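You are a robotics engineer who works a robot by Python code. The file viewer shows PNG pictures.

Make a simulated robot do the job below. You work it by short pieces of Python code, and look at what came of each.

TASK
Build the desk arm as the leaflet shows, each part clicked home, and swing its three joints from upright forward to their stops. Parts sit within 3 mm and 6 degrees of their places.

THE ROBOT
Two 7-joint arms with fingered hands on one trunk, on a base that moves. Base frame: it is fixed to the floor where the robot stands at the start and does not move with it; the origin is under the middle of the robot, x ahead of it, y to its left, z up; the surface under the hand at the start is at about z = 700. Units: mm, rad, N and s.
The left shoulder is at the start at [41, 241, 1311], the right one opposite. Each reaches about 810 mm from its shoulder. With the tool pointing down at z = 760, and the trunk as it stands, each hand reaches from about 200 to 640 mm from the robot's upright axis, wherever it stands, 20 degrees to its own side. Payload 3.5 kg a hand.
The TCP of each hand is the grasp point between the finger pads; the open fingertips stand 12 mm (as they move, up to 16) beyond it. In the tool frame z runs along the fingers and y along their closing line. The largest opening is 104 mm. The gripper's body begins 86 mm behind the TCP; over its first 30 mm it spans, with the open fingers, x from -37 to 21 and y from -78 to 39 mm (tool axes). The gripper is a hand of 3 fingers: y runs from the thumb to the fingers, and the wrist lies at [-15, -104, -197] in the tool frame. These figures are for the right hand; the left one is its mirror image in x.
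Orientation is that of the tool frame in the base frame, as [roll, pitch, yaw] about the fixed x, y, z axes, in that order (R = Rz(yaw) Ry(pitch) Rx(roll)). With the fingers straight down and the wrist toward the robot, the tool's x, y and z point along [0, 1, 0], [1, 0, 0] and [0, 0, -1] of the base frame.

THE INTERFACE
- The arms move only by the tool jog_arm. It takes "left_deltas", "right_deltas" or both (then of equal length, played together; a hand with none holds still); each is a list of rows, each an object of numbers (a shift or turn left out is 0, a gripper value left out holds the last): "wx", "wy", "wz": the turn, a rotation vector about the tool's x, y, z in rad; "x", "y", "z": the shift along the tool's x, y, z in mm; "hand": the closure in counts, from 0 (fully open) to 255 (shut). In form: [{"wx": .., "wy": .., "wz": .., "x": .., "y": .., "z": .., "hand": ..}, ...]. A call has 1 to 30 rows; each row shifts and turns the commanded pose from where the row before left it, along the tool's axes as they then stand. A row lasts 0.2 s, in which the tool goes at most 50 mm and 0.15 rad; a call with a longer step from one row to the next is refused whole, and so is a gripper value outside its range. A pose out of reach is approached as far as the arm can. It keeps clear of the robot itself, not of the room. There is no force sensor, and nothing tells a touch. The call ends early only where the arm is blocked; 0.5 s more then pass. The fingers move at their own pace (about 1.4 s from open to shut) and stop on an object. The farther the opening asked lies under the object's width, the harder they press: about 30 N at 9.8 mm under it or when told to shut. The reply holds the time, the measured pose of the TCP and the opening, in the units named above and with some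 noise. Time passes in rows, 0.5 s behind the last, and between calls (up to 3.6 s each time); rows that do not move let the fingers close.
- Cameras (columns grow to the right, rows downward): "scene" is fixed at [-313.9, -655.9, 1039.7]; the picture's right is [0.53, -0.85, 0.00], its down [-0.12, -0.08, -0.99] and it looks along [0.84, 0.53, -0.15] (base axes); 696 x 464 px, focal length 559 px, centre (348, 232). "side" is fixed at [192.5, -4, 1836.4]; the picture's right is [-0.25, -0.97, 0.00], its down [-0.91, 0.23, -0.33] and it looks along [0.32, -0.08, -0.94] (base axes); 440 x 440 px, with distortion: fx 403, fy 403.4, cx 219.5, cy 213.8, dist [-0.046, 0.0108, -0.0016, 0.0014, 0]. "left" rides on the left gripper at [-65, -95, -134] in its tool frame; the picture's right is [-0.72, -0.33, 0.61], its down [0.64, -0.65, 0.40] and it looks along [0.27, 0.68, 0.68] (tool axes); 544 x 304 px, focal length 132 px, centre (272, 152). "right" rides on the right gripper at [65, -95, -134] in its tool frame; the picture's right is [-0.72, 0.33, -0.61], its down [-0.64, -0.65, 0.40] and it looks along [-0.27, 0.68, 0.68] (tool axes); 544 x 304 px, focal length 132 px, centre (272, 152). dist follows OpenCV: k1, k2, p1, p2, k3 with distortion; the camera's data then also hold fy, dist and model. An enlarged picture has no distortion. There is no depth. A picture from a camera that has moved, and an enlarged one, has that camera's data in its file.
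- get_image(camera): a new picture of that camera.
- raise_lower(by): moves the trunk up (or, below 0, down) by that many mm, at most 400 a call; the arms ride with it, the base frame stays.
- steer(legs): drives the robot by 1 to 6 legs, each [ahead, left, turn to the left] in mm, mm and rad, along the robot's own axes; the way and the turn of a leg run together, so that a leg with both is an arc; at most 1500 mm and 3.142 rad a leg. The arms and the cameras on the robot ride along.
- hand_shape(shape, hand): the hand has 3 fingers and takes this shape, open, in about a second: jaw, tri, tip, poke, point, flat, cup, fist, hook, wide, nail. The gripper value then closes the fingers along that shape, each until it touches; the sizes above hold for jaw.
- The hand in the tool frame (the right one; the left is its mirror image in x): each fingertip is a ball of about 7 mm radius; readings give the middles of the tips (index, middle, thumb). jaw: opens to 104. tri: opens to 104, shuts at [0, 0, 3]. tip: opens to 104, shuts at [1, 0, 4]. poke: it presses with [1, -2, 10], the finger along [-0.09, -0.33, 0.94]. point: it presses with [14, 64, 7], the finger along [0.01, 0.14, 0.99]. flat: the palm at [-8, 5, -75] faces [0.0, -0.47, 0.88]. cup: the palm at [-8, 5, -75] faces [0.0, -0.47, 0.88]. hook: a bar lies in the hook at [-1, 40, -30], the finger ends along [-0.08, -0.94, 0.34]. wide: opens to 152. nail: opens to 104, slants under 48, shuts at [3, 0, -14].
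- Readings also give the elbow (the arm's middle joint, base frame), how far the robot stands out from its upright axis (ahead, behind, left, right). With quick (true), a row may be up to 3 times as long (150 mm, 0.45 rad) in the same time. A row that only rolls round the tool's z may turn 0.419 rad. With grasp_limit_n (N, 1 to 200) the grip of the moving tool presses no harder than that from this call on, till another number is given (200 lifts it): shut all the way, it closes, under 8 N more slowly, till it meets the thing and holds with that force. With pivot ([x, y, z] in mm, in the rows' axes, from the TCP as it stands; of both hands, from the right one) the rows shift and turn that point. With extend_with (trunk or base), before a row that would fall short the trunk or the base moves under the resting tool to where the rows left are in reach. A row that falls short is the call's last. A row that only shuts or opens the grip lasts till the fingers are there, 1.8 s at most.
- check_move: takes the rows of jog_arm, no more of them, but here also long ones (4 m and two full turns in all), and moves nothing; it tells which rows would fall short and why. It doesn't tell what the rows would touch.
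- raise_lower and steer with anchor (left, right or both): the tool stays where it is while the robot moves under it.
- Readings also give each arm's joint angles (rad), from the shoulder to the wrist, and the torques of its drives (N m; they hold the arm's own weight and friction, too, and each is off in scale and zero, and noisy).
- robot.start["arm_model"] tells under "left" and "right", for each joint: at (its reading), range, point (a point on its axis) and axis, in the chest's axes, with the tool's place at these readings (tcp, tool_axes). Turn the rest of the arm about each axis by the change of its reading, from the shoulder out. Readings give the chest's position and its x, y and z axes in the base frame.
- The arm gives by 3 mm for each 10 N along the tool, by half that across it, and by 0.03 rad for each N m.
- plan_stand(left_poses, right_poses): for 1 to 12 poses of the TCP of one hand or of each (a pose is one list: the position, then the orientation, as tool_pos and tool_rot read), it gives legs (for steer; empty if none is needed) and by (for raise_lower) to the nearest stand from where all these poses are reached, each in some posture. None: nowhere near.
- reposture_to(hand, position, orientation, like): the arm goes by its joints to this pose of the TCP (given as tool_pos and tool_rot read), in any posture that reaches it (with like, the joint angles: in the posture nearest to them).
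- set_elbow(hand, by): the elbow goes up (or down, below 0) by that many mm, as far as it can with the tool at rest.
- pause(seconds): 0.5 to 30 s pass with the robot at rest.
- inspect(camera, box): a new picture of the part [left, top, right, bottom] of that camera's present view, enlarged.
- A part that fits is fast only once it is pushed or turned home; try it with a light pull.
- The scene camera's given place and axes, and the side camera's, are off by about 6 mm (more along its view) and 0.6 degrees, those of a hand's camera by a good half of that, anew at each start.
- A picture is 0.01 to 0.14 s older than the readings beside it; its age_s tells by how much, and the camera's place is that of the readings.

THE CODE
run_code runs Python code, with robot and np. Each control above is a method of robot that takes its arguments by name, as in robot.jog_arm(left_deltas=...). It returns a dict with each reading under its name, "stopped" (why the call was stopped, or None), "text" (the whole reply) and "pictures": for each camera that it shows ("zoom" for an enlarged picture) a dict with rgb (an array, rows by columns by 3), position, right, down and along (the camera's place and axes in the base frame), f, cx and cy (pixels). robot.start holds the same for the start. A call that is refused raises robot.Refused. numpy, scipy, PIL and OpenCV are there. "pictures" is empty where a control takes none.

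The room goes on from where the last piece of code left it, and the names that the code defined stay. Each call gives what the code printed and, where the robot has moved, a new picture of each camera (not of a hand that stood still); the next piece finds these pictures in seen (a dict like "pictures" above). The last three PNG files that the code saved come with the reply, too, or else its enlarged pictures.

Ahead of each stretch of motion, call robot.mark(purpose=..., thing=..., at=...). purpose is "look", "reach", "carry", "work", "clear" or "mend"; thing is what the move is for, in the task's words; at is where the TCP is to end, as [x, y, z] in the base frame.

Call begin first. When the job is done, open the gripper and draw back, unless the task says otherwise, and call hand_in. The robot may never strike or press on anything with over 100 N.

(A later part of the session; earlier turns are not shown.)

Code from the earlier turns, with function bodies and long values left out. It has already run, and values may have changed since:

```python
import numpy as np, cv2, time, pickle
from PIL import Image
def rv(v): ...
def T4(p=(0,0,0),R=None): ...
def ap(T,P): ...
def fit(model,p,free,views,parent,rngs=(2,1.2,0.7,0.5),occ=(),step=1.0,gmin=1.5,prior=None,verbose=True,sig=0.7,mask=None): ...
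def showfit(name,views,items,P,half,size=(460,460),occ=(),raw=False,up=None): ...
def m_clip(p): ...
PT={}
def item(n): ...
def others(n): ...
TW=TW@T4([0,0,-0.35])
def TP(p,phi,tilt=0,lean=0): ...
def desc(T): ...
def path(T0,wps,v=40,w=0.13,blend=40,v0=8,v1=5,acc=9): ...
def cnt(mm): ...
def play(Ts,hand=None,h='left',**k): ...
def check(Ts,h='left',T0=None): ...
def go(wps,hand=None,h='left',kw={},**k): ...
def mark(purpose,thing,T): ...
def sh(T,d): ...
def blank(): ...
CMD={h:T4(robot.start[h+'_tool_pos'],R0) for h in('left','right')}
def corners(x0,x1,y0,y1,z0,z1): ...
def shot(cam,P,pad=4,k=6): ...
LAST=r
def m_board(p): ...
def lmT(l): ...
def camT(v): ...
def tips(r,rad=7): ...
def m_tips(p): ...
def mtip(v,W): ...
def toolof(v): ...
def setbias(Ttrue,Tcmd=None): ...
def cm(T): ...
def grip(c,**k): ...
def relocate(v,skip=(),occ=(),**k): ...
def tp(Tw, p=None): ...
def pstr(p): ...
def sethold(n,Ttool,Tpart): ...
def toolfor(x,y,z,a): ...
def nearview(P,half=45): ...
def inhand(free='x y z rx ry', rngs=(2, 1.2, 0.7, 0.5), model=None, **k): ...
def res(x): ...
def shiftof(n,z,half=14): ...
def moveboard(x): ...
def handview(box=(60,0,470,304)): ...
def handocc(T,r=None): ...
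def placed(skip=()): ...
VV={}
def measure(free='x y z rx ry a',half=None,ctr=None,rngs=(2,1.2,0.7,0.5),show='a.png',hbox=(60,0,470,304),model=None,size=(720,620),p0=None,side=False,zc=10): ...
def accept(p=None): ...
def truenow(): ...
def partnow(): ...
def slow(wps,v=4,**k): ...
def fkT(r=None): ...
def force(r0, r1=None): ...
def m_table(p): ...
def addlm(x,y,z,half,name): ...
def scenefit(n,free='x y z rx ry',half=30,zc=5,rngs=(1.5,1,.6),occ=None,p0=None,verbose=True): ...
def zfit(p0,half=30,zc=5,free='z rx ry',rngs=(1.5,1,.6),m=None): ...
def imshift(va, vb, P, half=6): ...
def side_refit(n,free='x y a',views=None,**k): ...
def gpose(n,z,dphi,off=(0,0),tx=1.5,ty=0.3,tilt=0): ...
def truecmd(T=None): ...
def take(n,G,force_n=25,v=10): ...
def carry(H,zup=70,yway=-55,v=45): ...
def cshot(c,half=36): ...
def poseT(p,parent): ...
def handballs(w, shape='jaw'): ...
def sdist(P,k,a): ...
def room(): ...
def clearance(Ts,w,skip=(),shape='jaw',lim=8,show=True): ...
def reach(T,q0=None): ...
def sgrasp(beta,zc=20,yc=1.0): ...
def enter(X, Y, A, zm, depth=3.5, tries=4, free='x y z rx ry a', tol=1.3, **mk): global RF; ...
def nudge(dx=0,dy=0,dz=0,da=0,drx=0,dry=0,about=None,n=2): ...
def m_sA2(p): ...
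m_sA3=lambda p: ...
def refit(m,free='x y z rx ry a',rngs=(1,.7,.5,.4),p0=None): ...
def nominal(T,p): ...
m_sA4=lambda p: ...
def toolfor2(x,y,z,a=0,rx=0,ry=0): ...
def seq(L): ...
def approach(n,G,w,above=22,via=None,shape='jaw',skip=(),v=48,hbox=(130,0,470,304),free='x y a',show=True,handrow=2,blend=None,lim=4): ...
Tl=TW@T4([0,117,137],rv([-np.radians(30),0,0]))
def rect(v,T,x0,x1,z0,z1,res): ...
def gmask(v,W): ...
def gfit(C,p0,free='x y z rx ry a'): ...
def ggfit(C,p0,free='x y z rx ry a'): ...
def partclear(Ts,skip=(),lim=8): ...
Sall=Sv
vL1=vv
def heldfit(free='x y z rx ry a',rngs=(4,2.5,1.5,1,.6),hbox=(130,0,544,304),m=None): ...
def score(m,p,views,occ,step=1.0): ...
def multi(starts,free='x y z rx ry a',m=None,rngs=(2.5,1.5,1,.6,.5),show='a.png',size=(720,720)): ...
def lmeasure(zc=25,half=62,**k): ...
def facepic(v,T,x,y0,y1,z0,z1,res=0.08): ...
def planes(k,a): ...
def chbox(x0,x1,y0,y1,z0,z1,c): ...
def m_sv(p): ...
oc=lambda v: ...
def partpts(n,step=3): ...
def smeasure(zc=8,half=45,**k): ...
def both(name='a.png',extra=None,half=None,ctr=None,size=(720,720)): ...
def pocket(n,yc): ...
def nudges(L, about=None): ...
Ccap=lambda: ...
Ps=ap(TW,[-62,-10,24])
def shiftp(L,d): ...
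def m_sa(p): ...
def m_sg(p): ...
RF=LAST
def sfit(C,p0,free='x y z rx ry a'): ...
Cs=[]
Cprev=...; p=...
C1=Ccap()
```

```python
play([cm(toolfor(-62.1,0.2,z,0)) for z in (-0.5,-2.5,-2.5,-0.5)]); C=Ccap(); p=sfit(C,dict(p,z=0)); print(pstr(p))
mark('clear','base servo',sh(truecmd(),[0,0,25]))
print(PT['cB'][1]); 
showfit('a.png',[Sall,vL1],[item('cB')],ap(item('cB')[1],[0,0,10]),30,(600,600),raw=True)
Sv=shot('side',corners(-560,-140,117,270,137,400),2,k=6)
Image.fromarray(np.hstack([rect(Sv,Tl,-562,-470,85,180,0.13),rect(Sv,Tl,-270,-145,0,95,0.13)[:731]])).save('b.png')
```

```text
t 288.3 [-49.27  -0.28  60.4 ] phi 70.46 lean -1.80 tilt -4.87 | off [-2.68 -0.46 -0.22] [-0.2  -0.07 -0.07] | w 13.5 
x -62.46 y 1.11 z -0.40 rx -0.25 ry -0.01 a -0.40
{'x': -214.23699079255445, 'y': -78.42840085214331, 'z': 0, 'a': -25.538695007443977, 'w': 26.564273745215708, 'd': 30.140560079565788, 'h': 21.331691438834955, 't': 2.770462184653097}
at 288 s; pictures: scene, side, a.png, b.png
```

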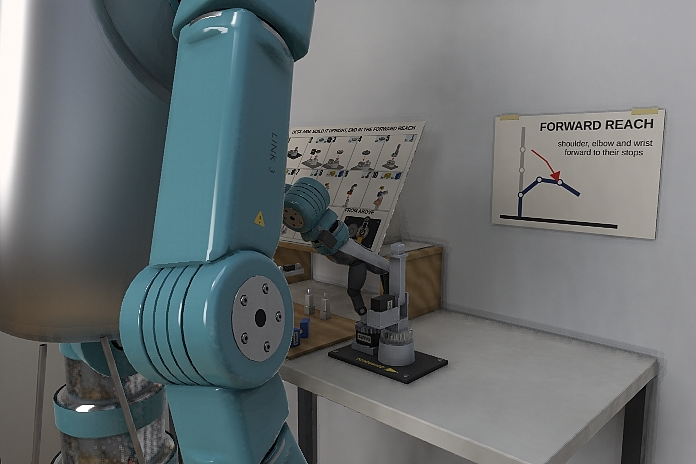

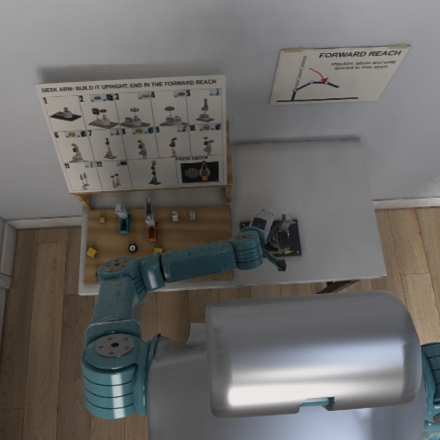

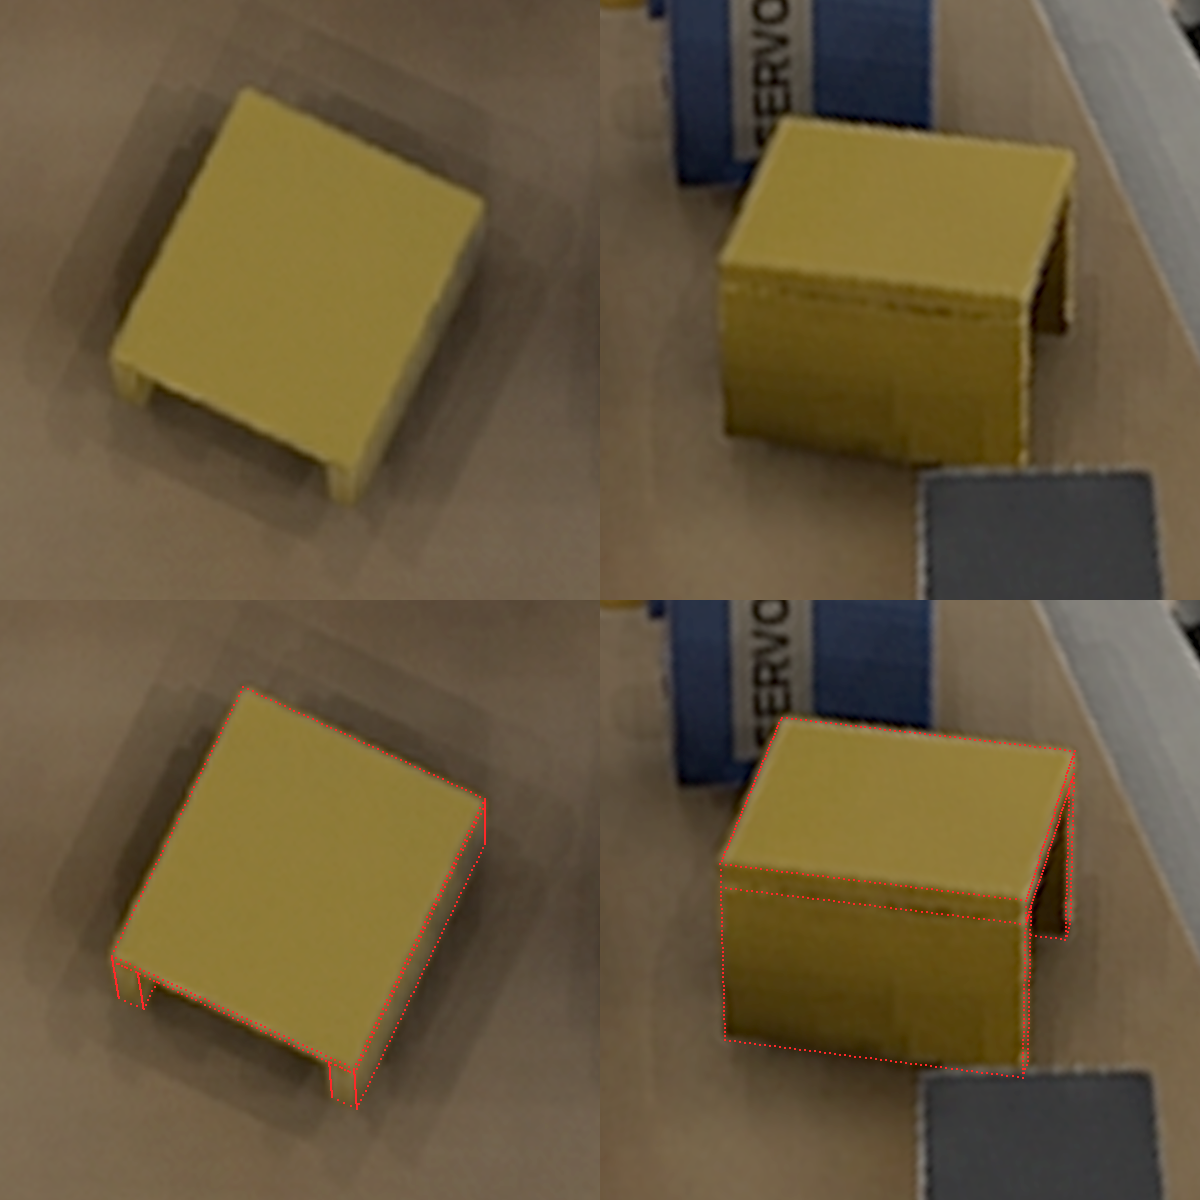

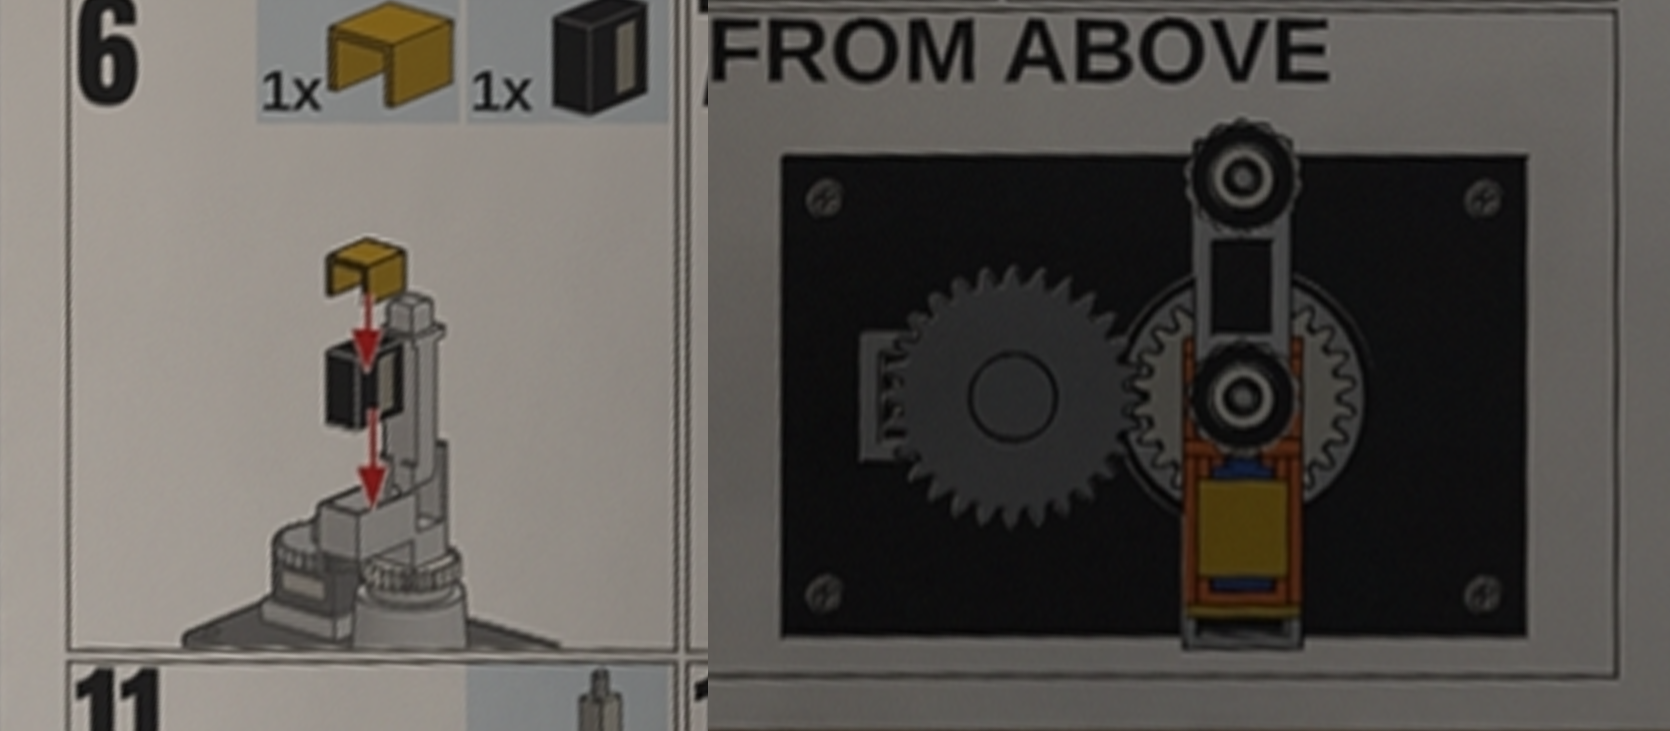

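```python
PT['sg'][1].update(x=-62.2,y=0.5,z=-0.15,a=-0.3,rx=0,ry=0,placed=True)
play([CMD['left'],sh(CMD['left'],[0,0,1.5])],hand={0:cnt(30)},grasp_limit_n=30)
c=truecmd(); G=gpose('cB',19.5,0,tx=2.3,ty=0.6,tilt=8); print(desc(G)); clearance(G,42,skip=['cB'],lim=15); mark('reach','big clip',G)
via=[sh(c,[-6,-3,36]),TP([-140,-50,100],20,4),sh(G,[8,0,50])]
vv=approach('cB',G,42,above=20,via=via,skip=['sg'],handrow=3,blend=[18,50,25],free='x y a',show=False,hbox=(130,0,544,304),lim=8)
p=fit(m_clip,PT['cB'][1],'x y a w d h t',[vv,Sall,vL1],TW,occ=lambda v:others('cB')+([handocc(vv.true)] if v is vv else []),rngs=(.8,.5,.4),step=.6)
showfit('a.png',[vv],[(m_clip(p),poseT(p,TW)),(tips(LAST),vv.true)],ap(item('cB')[1],[0,0,18]),42,(800,800),raw=True)
```

```text
t 290.0 [-47.68  -0.08  60.9 ] phi 70.46 lean -1.80 tilt -4.87 | off [-1.09 -0.26 -1.22] [-0.2  -0.07 -0.07] | w 29.7 
[-214.68  -80.74   19.18] phi -25.54 lean -0.00 tilt 8.00
clear {'board': (5.4, [-6, 31, 10], 0), 'table': (13.4, [-6, 31, 10], 0), 'b2': (-7.2, [12, 34, -8], 0)}
clear {'b2': (1.3, [11, 31, 10], 17)}
t 294.4 [-215.29  -82.4    37.6 ] phi -25.35 lean 0.15 tilt 8.08 | off [-2.58 -1.47 -0.45] [-0.3   0.19  0.22] | w 40.4 
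loc: 0 pts 0.00, 233 edges 0.21; sd [0.24 0.13 0.25] ex [-0.95 -6.26  4.08] [0.08 0.09 0.13]
true - reading [ 0.15 -2.13  1.7 ] [0.11 0.13 0.  ]
true [-215.14  -84.53   39.3 ] phi -25.35 lean 0.31 tilt 8.13 bias [-2.43 -3.6   1.25] [-0.18  0.32  0.22]
cB {'x': -213.5, 'y': -78.98, 'a': -25.95} [('left', 401, 0.07)]
{'x': -214.14, 'y': -78.63, 'a': -25.04, 'w': 26.4, 'd': 30.51, 'h': 21.36, 't': 2.2} [('left', 341, 0.2), ('side', 448, 0.16), ('left', 548, 0.18)]
at 294 s; pictures: scene, left, side, a.png
```

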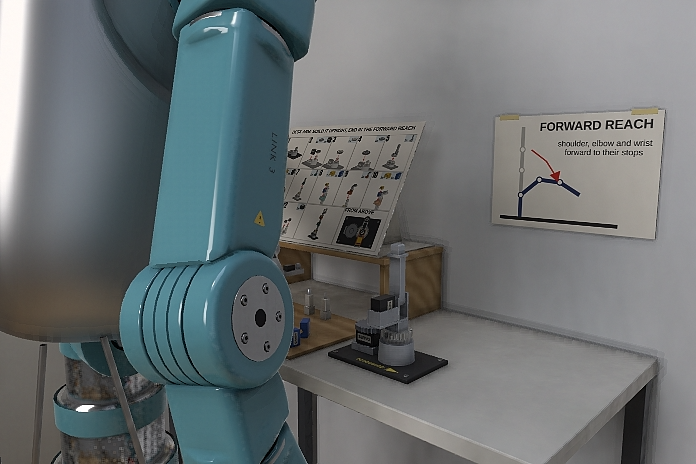

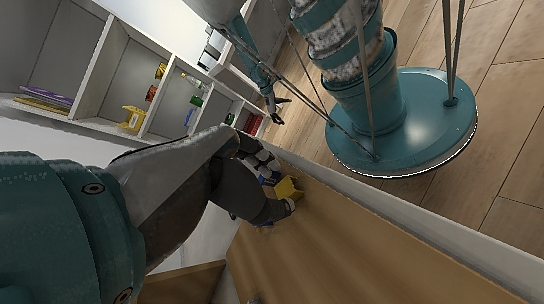

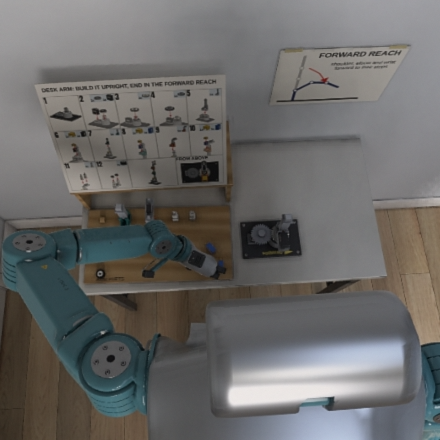

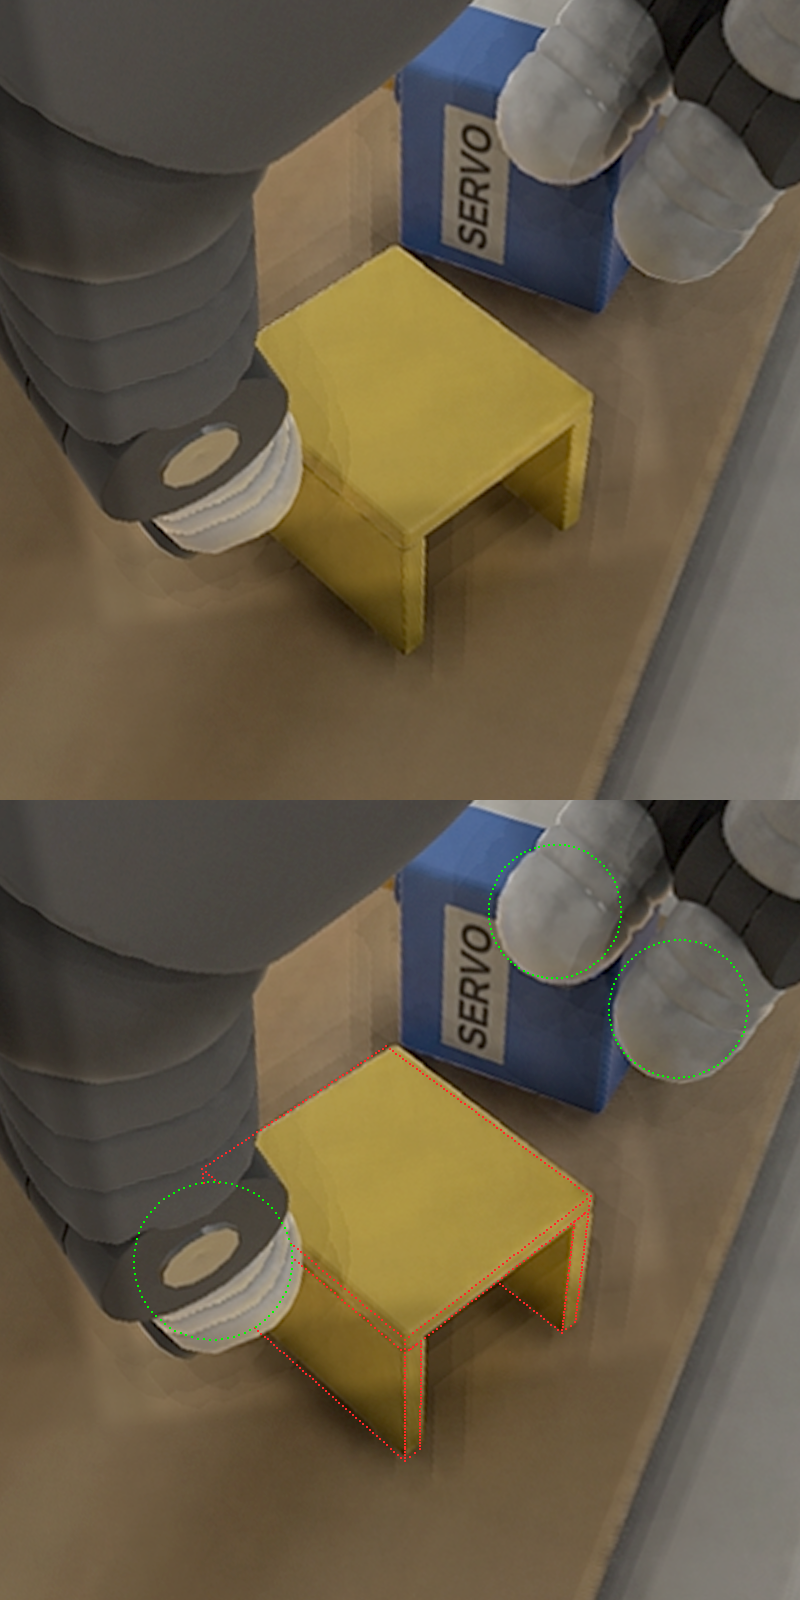

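```python
def m_bs(p): return m_sv(p)
pb2=dict(PT['b2'][1],w=14,d=28,h=30,c=0.7,l0=-1,l1=7.5,z0=3.5,z1=26.5)
oc=lambda v:others('b2')+([handocc(vv.true)] if v is vv else [])
pb2=fit(m_sv,pb2,'x y a l0 l1 z0 z1',[vv,Sall,vL1],TW,occ=oc,rngs=(1.2,.8,.5,.4),step=.6)
pc=fit(m_clip,dict(PT['cB'][1],t=2.8),'x y a w d h t',[vv],TW,occ=[handocc(vv.true)],rngs=(.8,.5,.4),step=.6,prior=dict(w=.3,d=.3,h=.3))
pv=fit(m_sv,pb2,'x y a',[vv],TW,occ=oc,rngs=(.8,.5,.4),step=.6)
PT['b2']=[m_sv,pv]; PT['cB'][1].update(x=pc['x'],y=pc['y'],a=pc['a'])
for oy in (0,-2,-4):
  for z in (19.5,22):
    for lean in (0,8,-8):
        G=gpose('cB',z,0,off=(0,oy),tx=2.3,ty=-0.5,tilt=8)@T4([0,0,3.5])@T4([0,0,0],rv([np.radians(lean),0,0]))@T4([0,0,-3.5])
        cl=clearance([G@T4([0,0,-k]) for k in (0,4,8,12)],31,skip=['cB','table'],lim=15,show=False); print(oy,z,lean,{k:v[:2] for k,v in cl.items()})
showfit('a.png',[vv],[item('b2'),(m_clip(pc),poseT(pc,TW))],ap(TW,[-195,-78,15]),38,(800,800))
```

```text
{'x': -170.44, 'y': -77.84, 'a': -5.88, 'l0': -0.81, 'l1': 7.71, 'z0': 4.54, 'z1': 26.28} [('left', 192, 0.41), ('side', 428, 0.23), ('left', 568, 0.3)]
{'x': -213.6, 'y': -79.01, 'a': -25.89, 'w': 26.49, 'd': 30.14, 'h': 21.4, 't': 2.64} [('left', 381, 0.06)]
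{'x': -169.8, 'y': -78.18, 'a': -4.78} [('left', 218, 0.1)]
0 19.5 0 {'board': (5.4, [-6, 26, 10]), 'b2': (-2.3, [12, 32, -12])}
0 19.5 8 {'board': (2.0, [-6, 26, 10]), 'b2': (-5.1, [12, 32, -12])}
0 19.5 -8 {'board': (2.7, [0, -26, 10]), 'b2': (1.6, [12, 29, -8])}
0 22 0 {'board': (7.9, [-6, 26, 10]), 'b2': (-0.7, [12, 32, -12])}
0 22 8 {'board': (4.5, [-6, 26, 10]), 'b2': (-4.9, [12, 32, -12])}
0 22 -8 {'board': (5.2, [0, -26, 10]), 'b2': (2.7, [12, 29, -8])}
-2 19.5 0 {'board': (5.4, [-6, 26, 10]), 'b2': (-1.7, [12, 32, -12])}
-2 19.5 8 {'board': (2.0, [-6, 26, 10]), 'b2': (-4.4, [12, 32, -12])}
-2 19.5 -8 {'board': (2.7, [0, -26, 10]), 'b2': (2.3, [12, 29, -8])}
-2 22 0 {'board': (7.9, [-6, 26, 10]), 'b2': (-0.2, [12, 32, -12])}
-2 22 8 {'board': (4.5, [-6, 26, 10]), 'b2': (-4.3, [12, 32, -12])}
-2 22 -8 {'board': (5.2, [0, -26, 10]), 'b2': (3.3, [12, 29, -8])}
-4 19.5 0 {'board': (5.4, [-6, 26, 10]), 'b2': (-1.0, [12, 32, -12])}
-4 19.5 8 {'board': (2.0, [-6, 26, 10]), 'b2': (-3.7, [12, 32, -12])}
-4 19.5 -8 {'board': (2.7, [0, -26, 10]), 'b2': (3.0, [12, 29, -8])}
-4 22 0 {'board': (7.9, [-6, 26, 10]), 'b2': (0.4, [12, 32, -12])}
-4 22 8 {'board': (4.5, [-6, 26, 10]), 'b2': (-3.6, [12, 32, -12])}
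-4 22 -8 {'board': (5.2, [0, -26, 10]), 'b2': (4.0, [12, 29, -8])}
at 294 s; pictures: a.png
```

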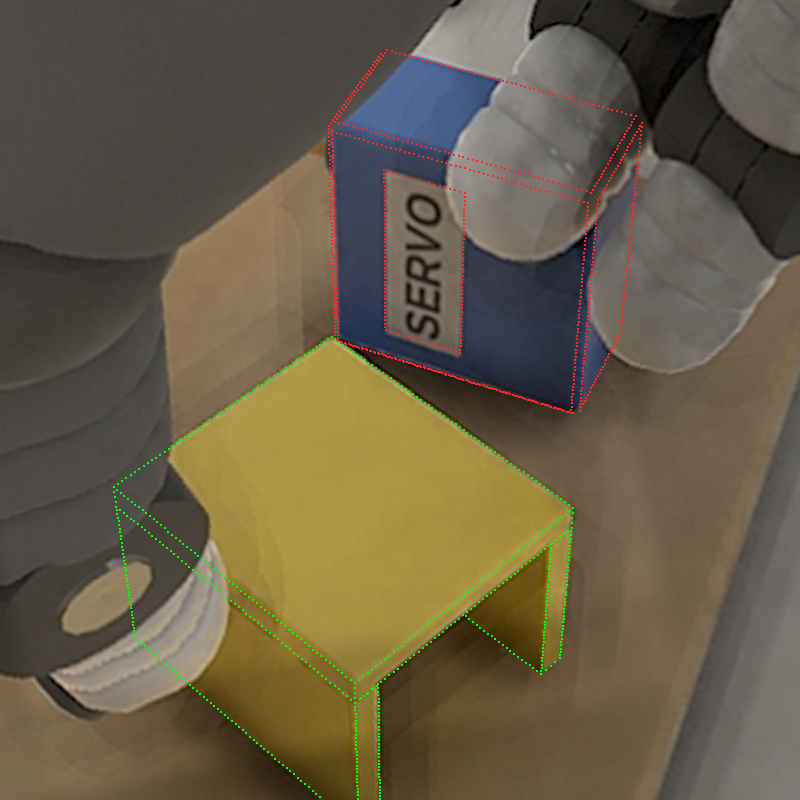

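```python
def leaned(G,lean): return G@T4([0,0,3.5])@T4([0,0,0],rv([np.radians(lean),0,0]))@T4([0,0,-3.5])
PT['cB'][1].update(w=26.5,d=30.1,h=21.4,t=2.7)
G=leaned(gpose('cB',20.3,0,off=(0,-2),tx=2.3,ty=0,tilt=5),-6.5)
Ts=path(CMD['left'],[cm(G@T4([0,0,-13])),cm(G)],v=7,v0=4,v1=2,acc=3,blend=3); clearance([truecmd(T_) for T_ in Ts],32,skip=['table'],lim=6)
play(Ts,hand={0:cnt(33)},grasp_limit_n=30)
r=grip(255,grasp_limit_n=10); print(r['left_fingertips']); sethold('cB',truecmd(),item('cB')[1])
mark('carry','big clip',toolfor(0,-34.6,93,0))
go([cm(G@T4([0,0,-12])),cm(sh(G,[-4,0,30]))],v=12,v0=4,v1=6,acc=4,blend=5)
v,T,p=heldfit(rngs=(2.5,1.5,1,.6,.4))
showfit('a.png',[v],[(m_clip(p),poseT(p,TW)),item('b2')],ap(poseT(p,TW),[5,0,5]),45,(800,800),occ=[])
```

```text
clear {'board': (4.1, [0, -27, 10], 3), 'b2': (0.8, [12, 30, -8], 3), 'cB': (2.3, [-6, 23, 4], 2)}
t 295.7 [-214.33  -81.     25.  ] phi -26.67 lean -7.73 tilt 5.37 | off [-0.94 -1.91  6.17] [-0.44 -0.96  0.05] | w 31.8 
t 296.8 [-215.34  -79.46   20.  ] phi -26.59 lean -6.71 tilt 4.96 | off [-1.94 -0.37  1.17] [-0.35  0.13  0.09] | w 21.3 
[[-5.9, 17.9, 4.0], [11.7, 19.3, 3.4], [-0.8, -18.9, 3.3]]
in tool [ 2.52 -1.91 20.29]
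t 298.0 [-219.32  -79.91   49.1 ] phi -26.40 lean -6.59 tilt 4.95 | off [-1.93 -0.82  0.27] [-0.3   0.24  0.27] | w 21.4 
loc: 0 pts 0.00, 116 edges 0.12; sd [0.26 0.3  0.26] ex [ 0.47 -6.48  3.79] [ 0.01 -0.02  0.03]
true - reading [-1.43 -2.34  1.69] [ 0.04 -0.01 -0.02]
{'x': -216.47, 'y': -77.87, 'z': 29.83, 'rx': -0.38, 'ry': -0.56, 'a': -25.33} [('left', 194, 0.04)]
 expected x -218.49 y -78.59 z 30.71 rx -0.08 ry -0.09 a -25.87
at 298 s; pictures: scene, left, side, a.png
```

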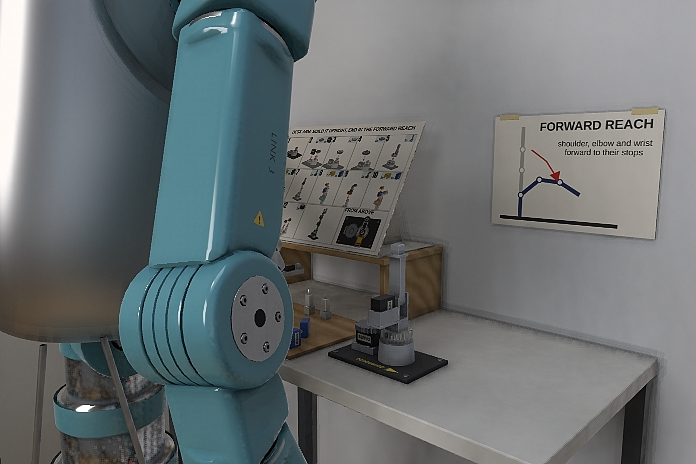

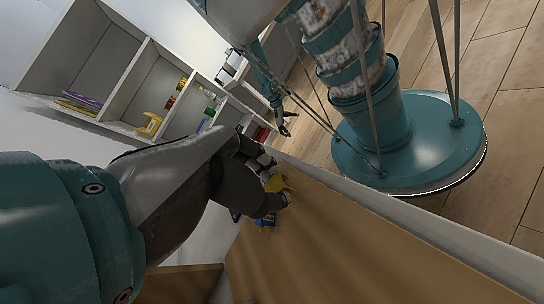

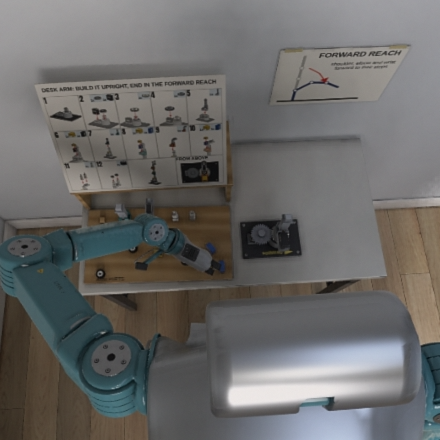

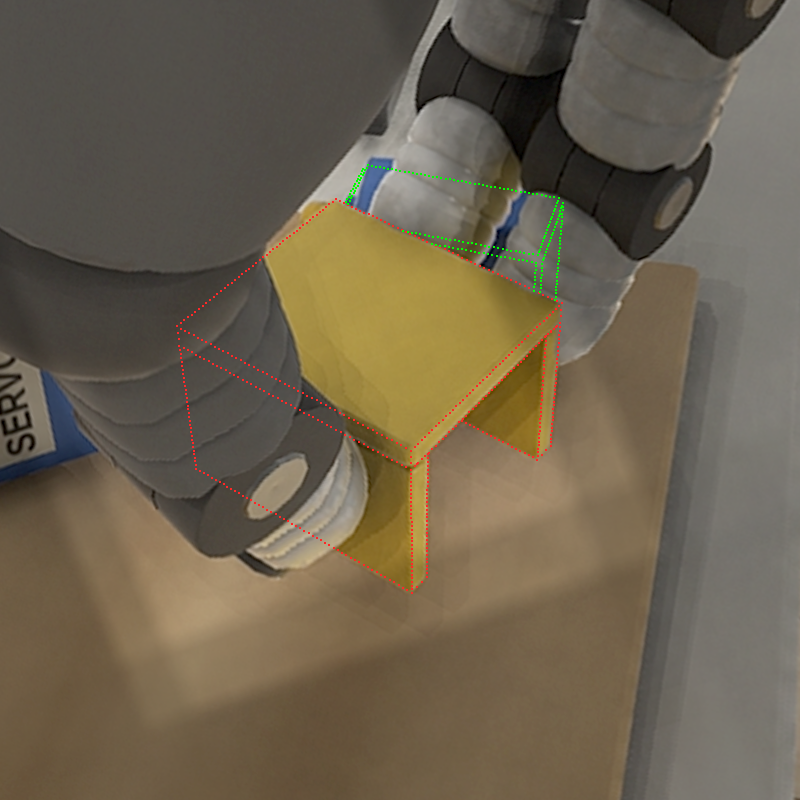

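```python
accept(); q=VV['p']; H=toolfor(0,-34.7,117.5,0)
W=[toolfor(q['x']+4,q['y'],95,q['a']),toolfor(-70,-56,136,-5),toolfor(-4,-38,130,0),H]
Ts=path(CMD['left'],[cm(T_) for T_ in W],blend=[35,40,8],v=40,v0=6,v1=3,acc=7); print(len(Ts))
TT=[truecmd(T_) for T_ in Ts]; cl=clearance(TT+[toolfor(0,-34.7,z,0) for z in range(93,117,4)],22,skip=['cB']); c2=partclear(TT[1:],lim=12)
assert all(x[0]>2 for x in list(cl.values())+list(c2.values())) and check(Ts)
play(Ts)
p=smeasure(zc=3,half=42); both(extra=['sB'])
```

```text
moved in hand [ 1.51  1.53 -0.88] [-0.07 -0.55  0.54]
true [-220.75  -82.25   50.79] phi -26.43 lean -6.59 tilt 5.00 bias [-3.36 -3.16  1.96] [-0.26  0.22  0.25]
13
clear {'sB': (0.1, [-6, 18, 4], 13)}
part clear {'sB': (7.0, 11)}
Traceback (most recent call last):
  File "code176", line 5, in <module>
    assert all(x[0]>2 for x in list(cl.values())+list(c2.values())) and check(Ts)
           ^^^^^^^^^^^^^^^^^^^^^^^^^^^^^^^^^^^^^^^^^^^^^^^^^^^^^^^^^^^^^^^^^^^^^^
AssertionError
at 298 s; pictures: none, as the robot has not moved
```

```python
cl=clearance(TT+[toolfor(0,-34.7,z,0) for z in range(93,117,4)],22,skip=['cB','sB'],lim=12)
assert all(x[0]>2 for x in cl.values()) and check(Ts)
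play(Ts)
p=smeasure(zc=3,half=42); both(extra=['sB'])
```

```text
clear {'L1': (9.3, [0, -19, 3], 13)}
t 301.0 [ -0.74 -37.81 135.9 ] phi -1.33 lean -5.91 tilt 5.18 | off [-2.34 -0.44 -0.61] [-0.17  0.23  0.04] | w 21.4 
loc: 8 pts 0.32, 981 edges 0.31; sd [0.14 0.13 0.1 ] ex [ 0.85 -3.86  2.09] [ 0.08 -0.16  0.14]
true - reading [-1.21 -1.08  2.18] [-0.01 -0.13  0.08]
{'x': -1.48, 'y': -33.61, 'z': 117.97, 'rx': 0.27, 'ry': -0.24, 'a': 0.81} [('left', 160, 0.08), ('scene', 207, 0.1)]
x -1.48 y -33.61 z 117.97 rx 0.27 ry -0.24 a 0.81 | expected x -0.13 y -33.04 z 117.12 rx 0.08 ry -0.12 a -0.13 | score 0.82
at 301 s; pictures: scene, left, side, a.png
```

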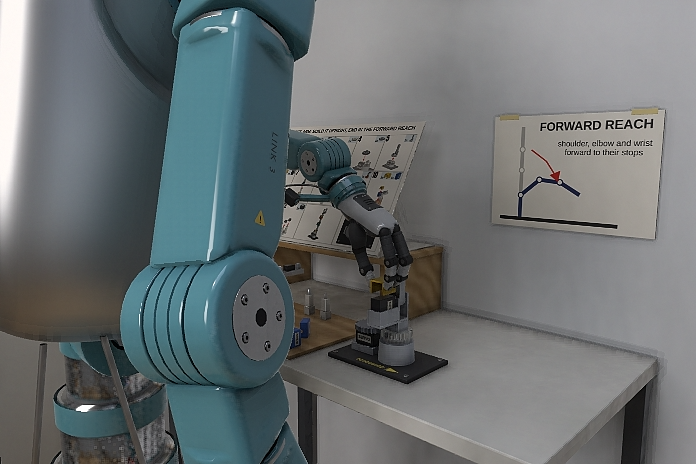

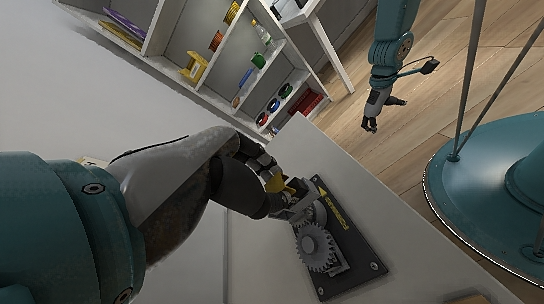

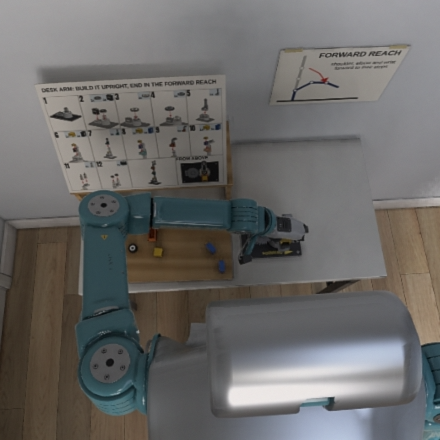

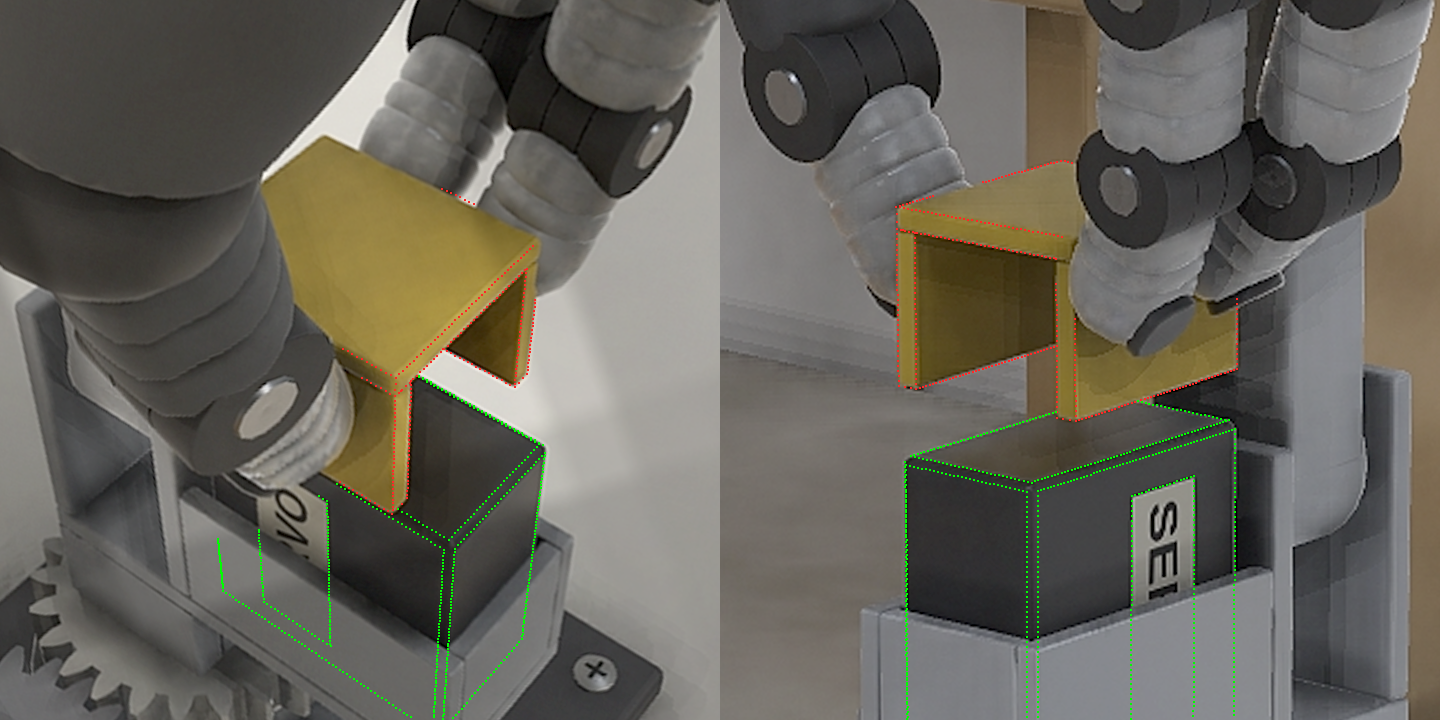

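```python
accept(); RF=LAST; Y=-34.7
slow([toolfor2(1.0,Y,113.5,0,0,4),toolfor2(1.0,Y,111.2,0,0,4)],v=3,blend=1); print('F',force(RF))
p=smeasure(zc=3,half=42); both(extra=['sB'])
```

```text
moved in hand [-1.34 -0.57  0.85] [ 0.19 -0.12  0.94]
true [ -1.95 -38.89 138.08] phi -1.25 lean -6.04 tilt 5.17 bias [-3.55 -1.52  1.57] [-0.19  0.1   0.12]
t 302.1 [  4.29 -38.59 127.8 ] phi -1.87 lean -1.86 tilt 4.70 | off [-1.2  -0.23 -1.95] [-0.24  0.05  0.28] | w 21.4 
F [ 0.8   1.04 -1.35]
loc: 8 pts 0.32, 998 edges 0.32; sd [0.14 0.12 0.1 ] ex [ 0.14 -5.08  3.12] [ 0.17 -0.16  0.04]
true - reading [-0.82 -1.19  3.19] [ 0.05 -0.12 -0.03]
{'x': 2.46, 'y': -34.65, 'z': 110.85, 'rx': 0.11, 'ry': 4.03, 'a': 0.05} [('left', 156, 0.05), ('scene', 211, 0.1)]
x 2.46 y -34.65 z 110.85 rx 0.11 ry 4.03 a 0.05 | expected x 2.57 y -34.60 z 110.87 rx -0.01 ry 3.84 a 0.13 | score 0.79
at 302 s; pictures: scene, left, side, a.png
```

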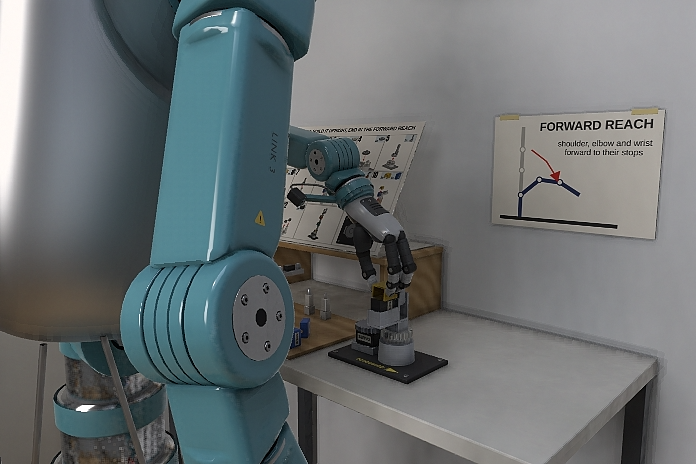

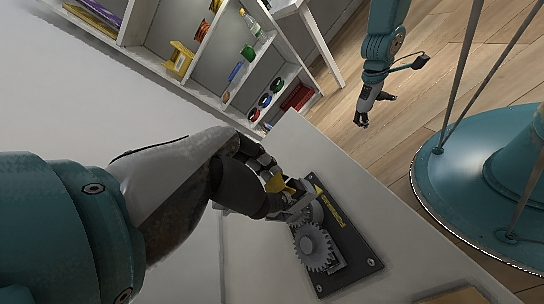

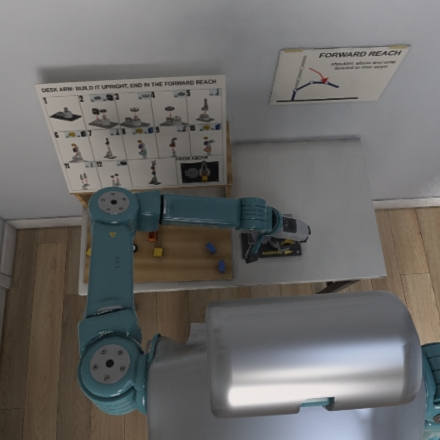

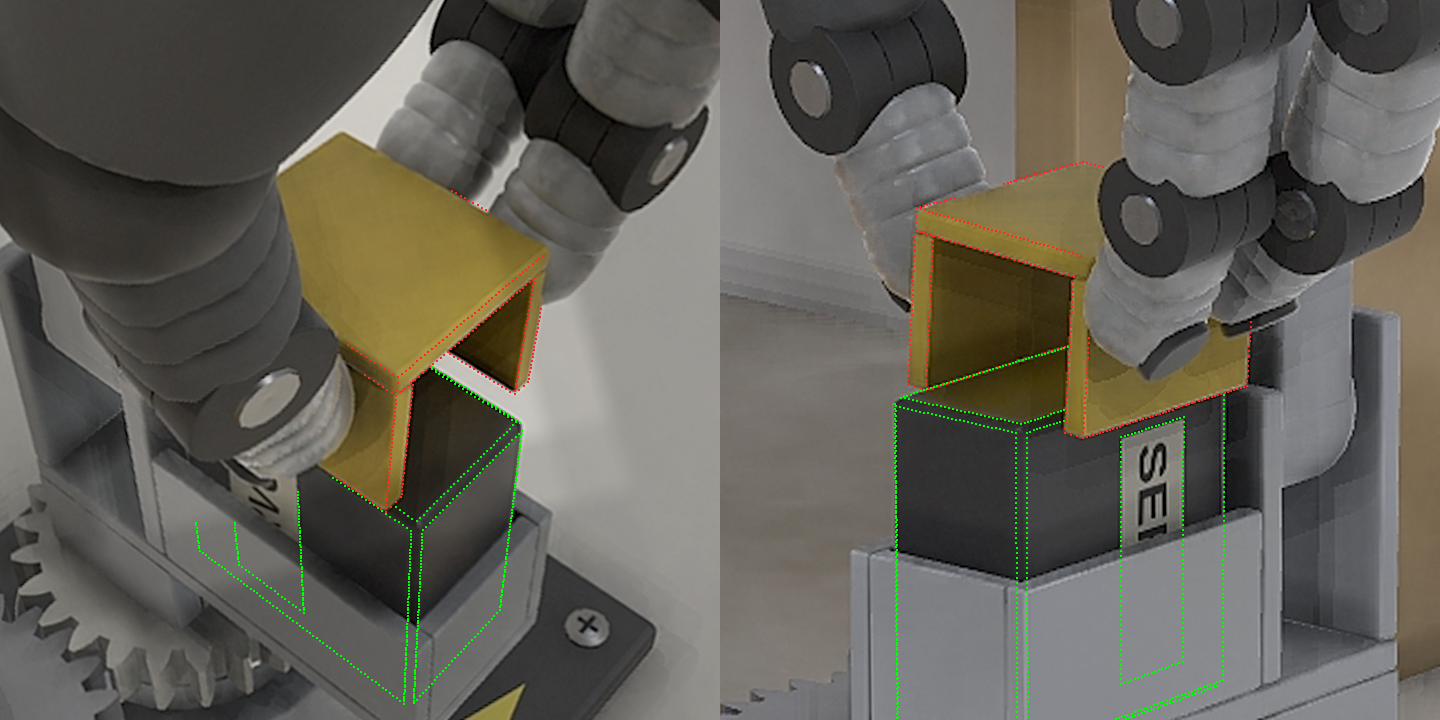

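```python
nudges([(-1.8,0,0),(-3.5,0,0),(-3.7,0,-1.5,0,-1.2),(-3.5,0,-3.5,0,-3),(-3.2,0,-6,0,-4)]); print('F',force(RF))
p=smeasure(zc=8,half=42); both(extra=['sB'])
```

```text
t 303.6 [ -0.37 -38.15 124.  ] phi -2.01 lean -6.14 tilt 4.95 | off [-1.24  0.21  0.34] [-0.15 -0.23  0.13] | w 20.8 
F [-0.19  1.18 -2.4 ]
loc: 8 pts 0.21, 937 edges 0.32; sd [0.14 0.13 0.1 ] ex [ 1.62 -4.1   1.43] [ 0.17 -0.18  0.08]
true - reading [-1.31 -2.26  1.78] [ 0.03 -0.02  0.03]
{'x': -0.29, 'y': -35.31, 'z': 105.58, 'rx': -0.22, 'ry': -1.48, 'a': -0.11} [('left', 143, 0.09), ('scene', 178, 0.08)]
x -0.29 y -35.31 z 105.58 rx -0.22 ry -1.48 a -0.11 | expected x -1.11 y -35.19 z 105.66 rx 0.08 ry -0.35 a 0.06 | score 0.79
at 304 s; pictures: scene, left, side, a.png
```

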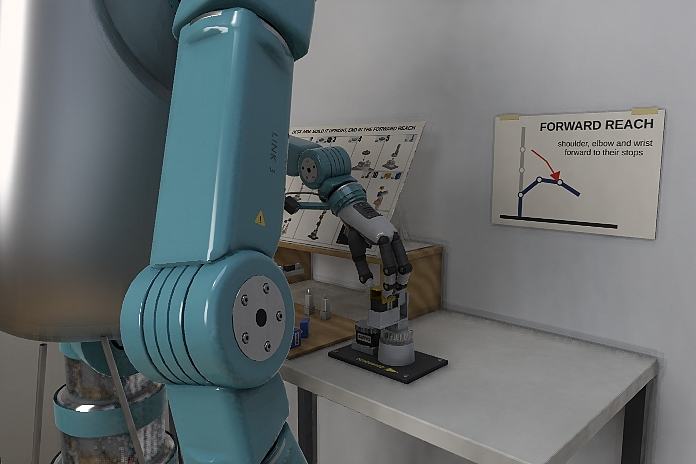

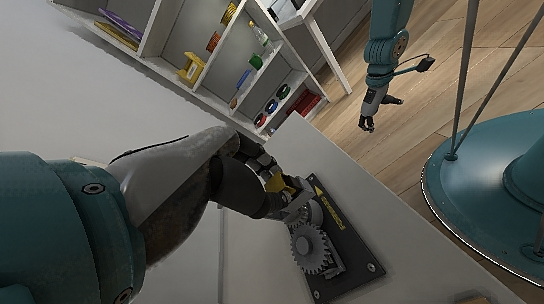

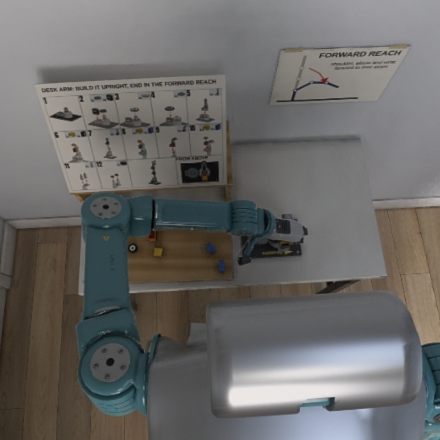

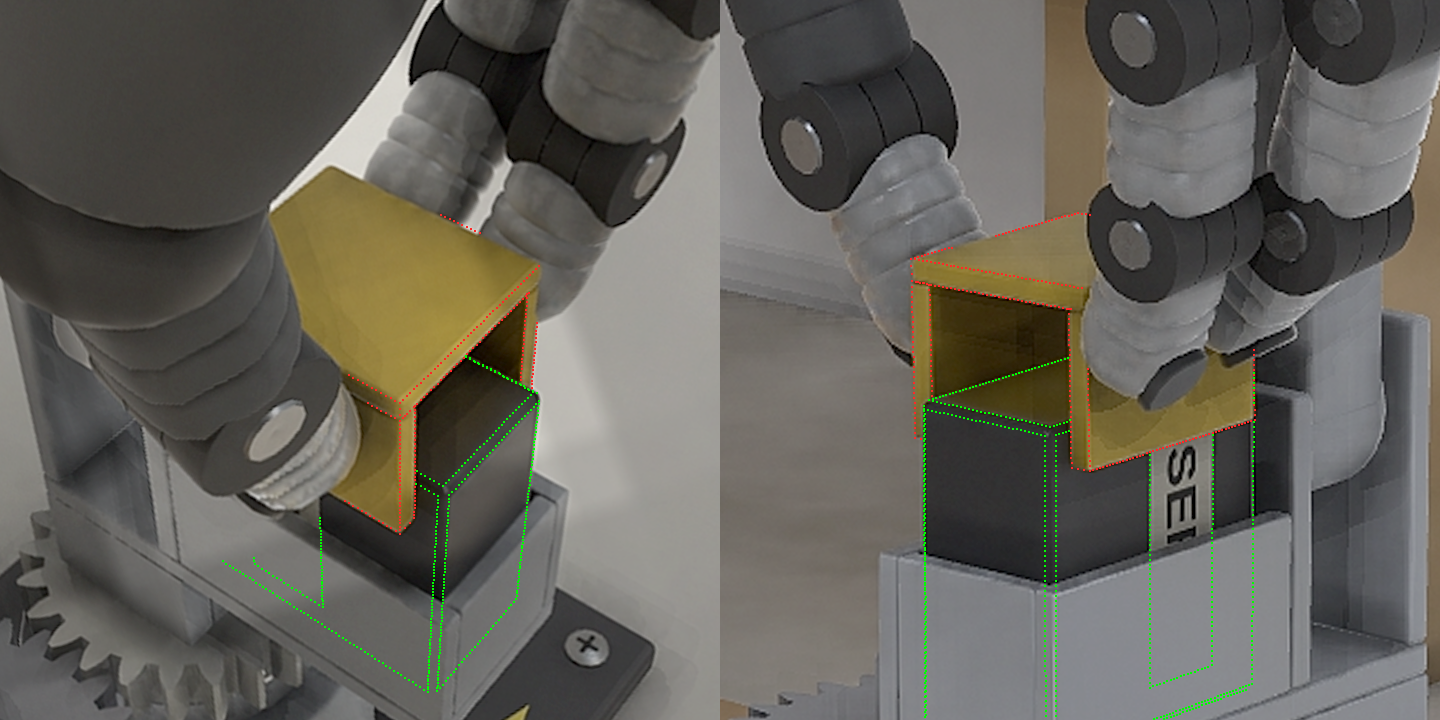

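```python
accept(); RF=LAST; mark('work','big clip',toolfor(0,Y,93,0)); Y=-34.6
slow([toolfor(-0.1,Y,102,0),toolfor(-0.2,Y,92.0,0)],v=3.5,blend=1,hand={1:255},kw=dict(grasp_limit_n=17)); print('F',force(RF))
p=smeasure(zc=10,half=42); both(extra=['sB'])
```

```text
moved in hand [ 0.81 -0.12 -0.08] [-0.3  -1.13 -0.17]
true [ -1.68 -40.4  125.78] phi -1.99 lean -6.16 tilt 4.99 bias [-2.55 -2.04  2.12] [-0.12 -0.25  0.16]
t 304.8 [  0.49 -38.9  112.6 ] phi -2.02 lean -4.31 tilt 4.88 | off [-1.01 -1.17  2.51] [-0.38  0.11  0.01] | w 20.7 
F [-3.66 -1.66 -0.16]
loc: 9 pts 0.18, 894 edges 0.36; sd [0.13 0.12 0.09] ex [ 0.63 -5.26  2.95] [ 0.02 -0.06  0.05]
true - reading [-1.29 -0.91  0.84] [ 0.04 -0.1   0.08]
{'x': -0.0, 'y': -34.67, 'z': 93.59, 'rx': 0.08, 'ry': -0.48, 'a': -1.01} [('left', 109, 0.09), ('scene', 157, 0.06)]
x -0.00 y -34.67 z 93.59 rx 0.08 ry -0.48 a -1.01 | expected x -0.03 y -34.72 z 93.21 rx -0.22 ry 0.26 a -0.08 | score 0.79
at 305 s; pictures: scene, left, side, a.png
```

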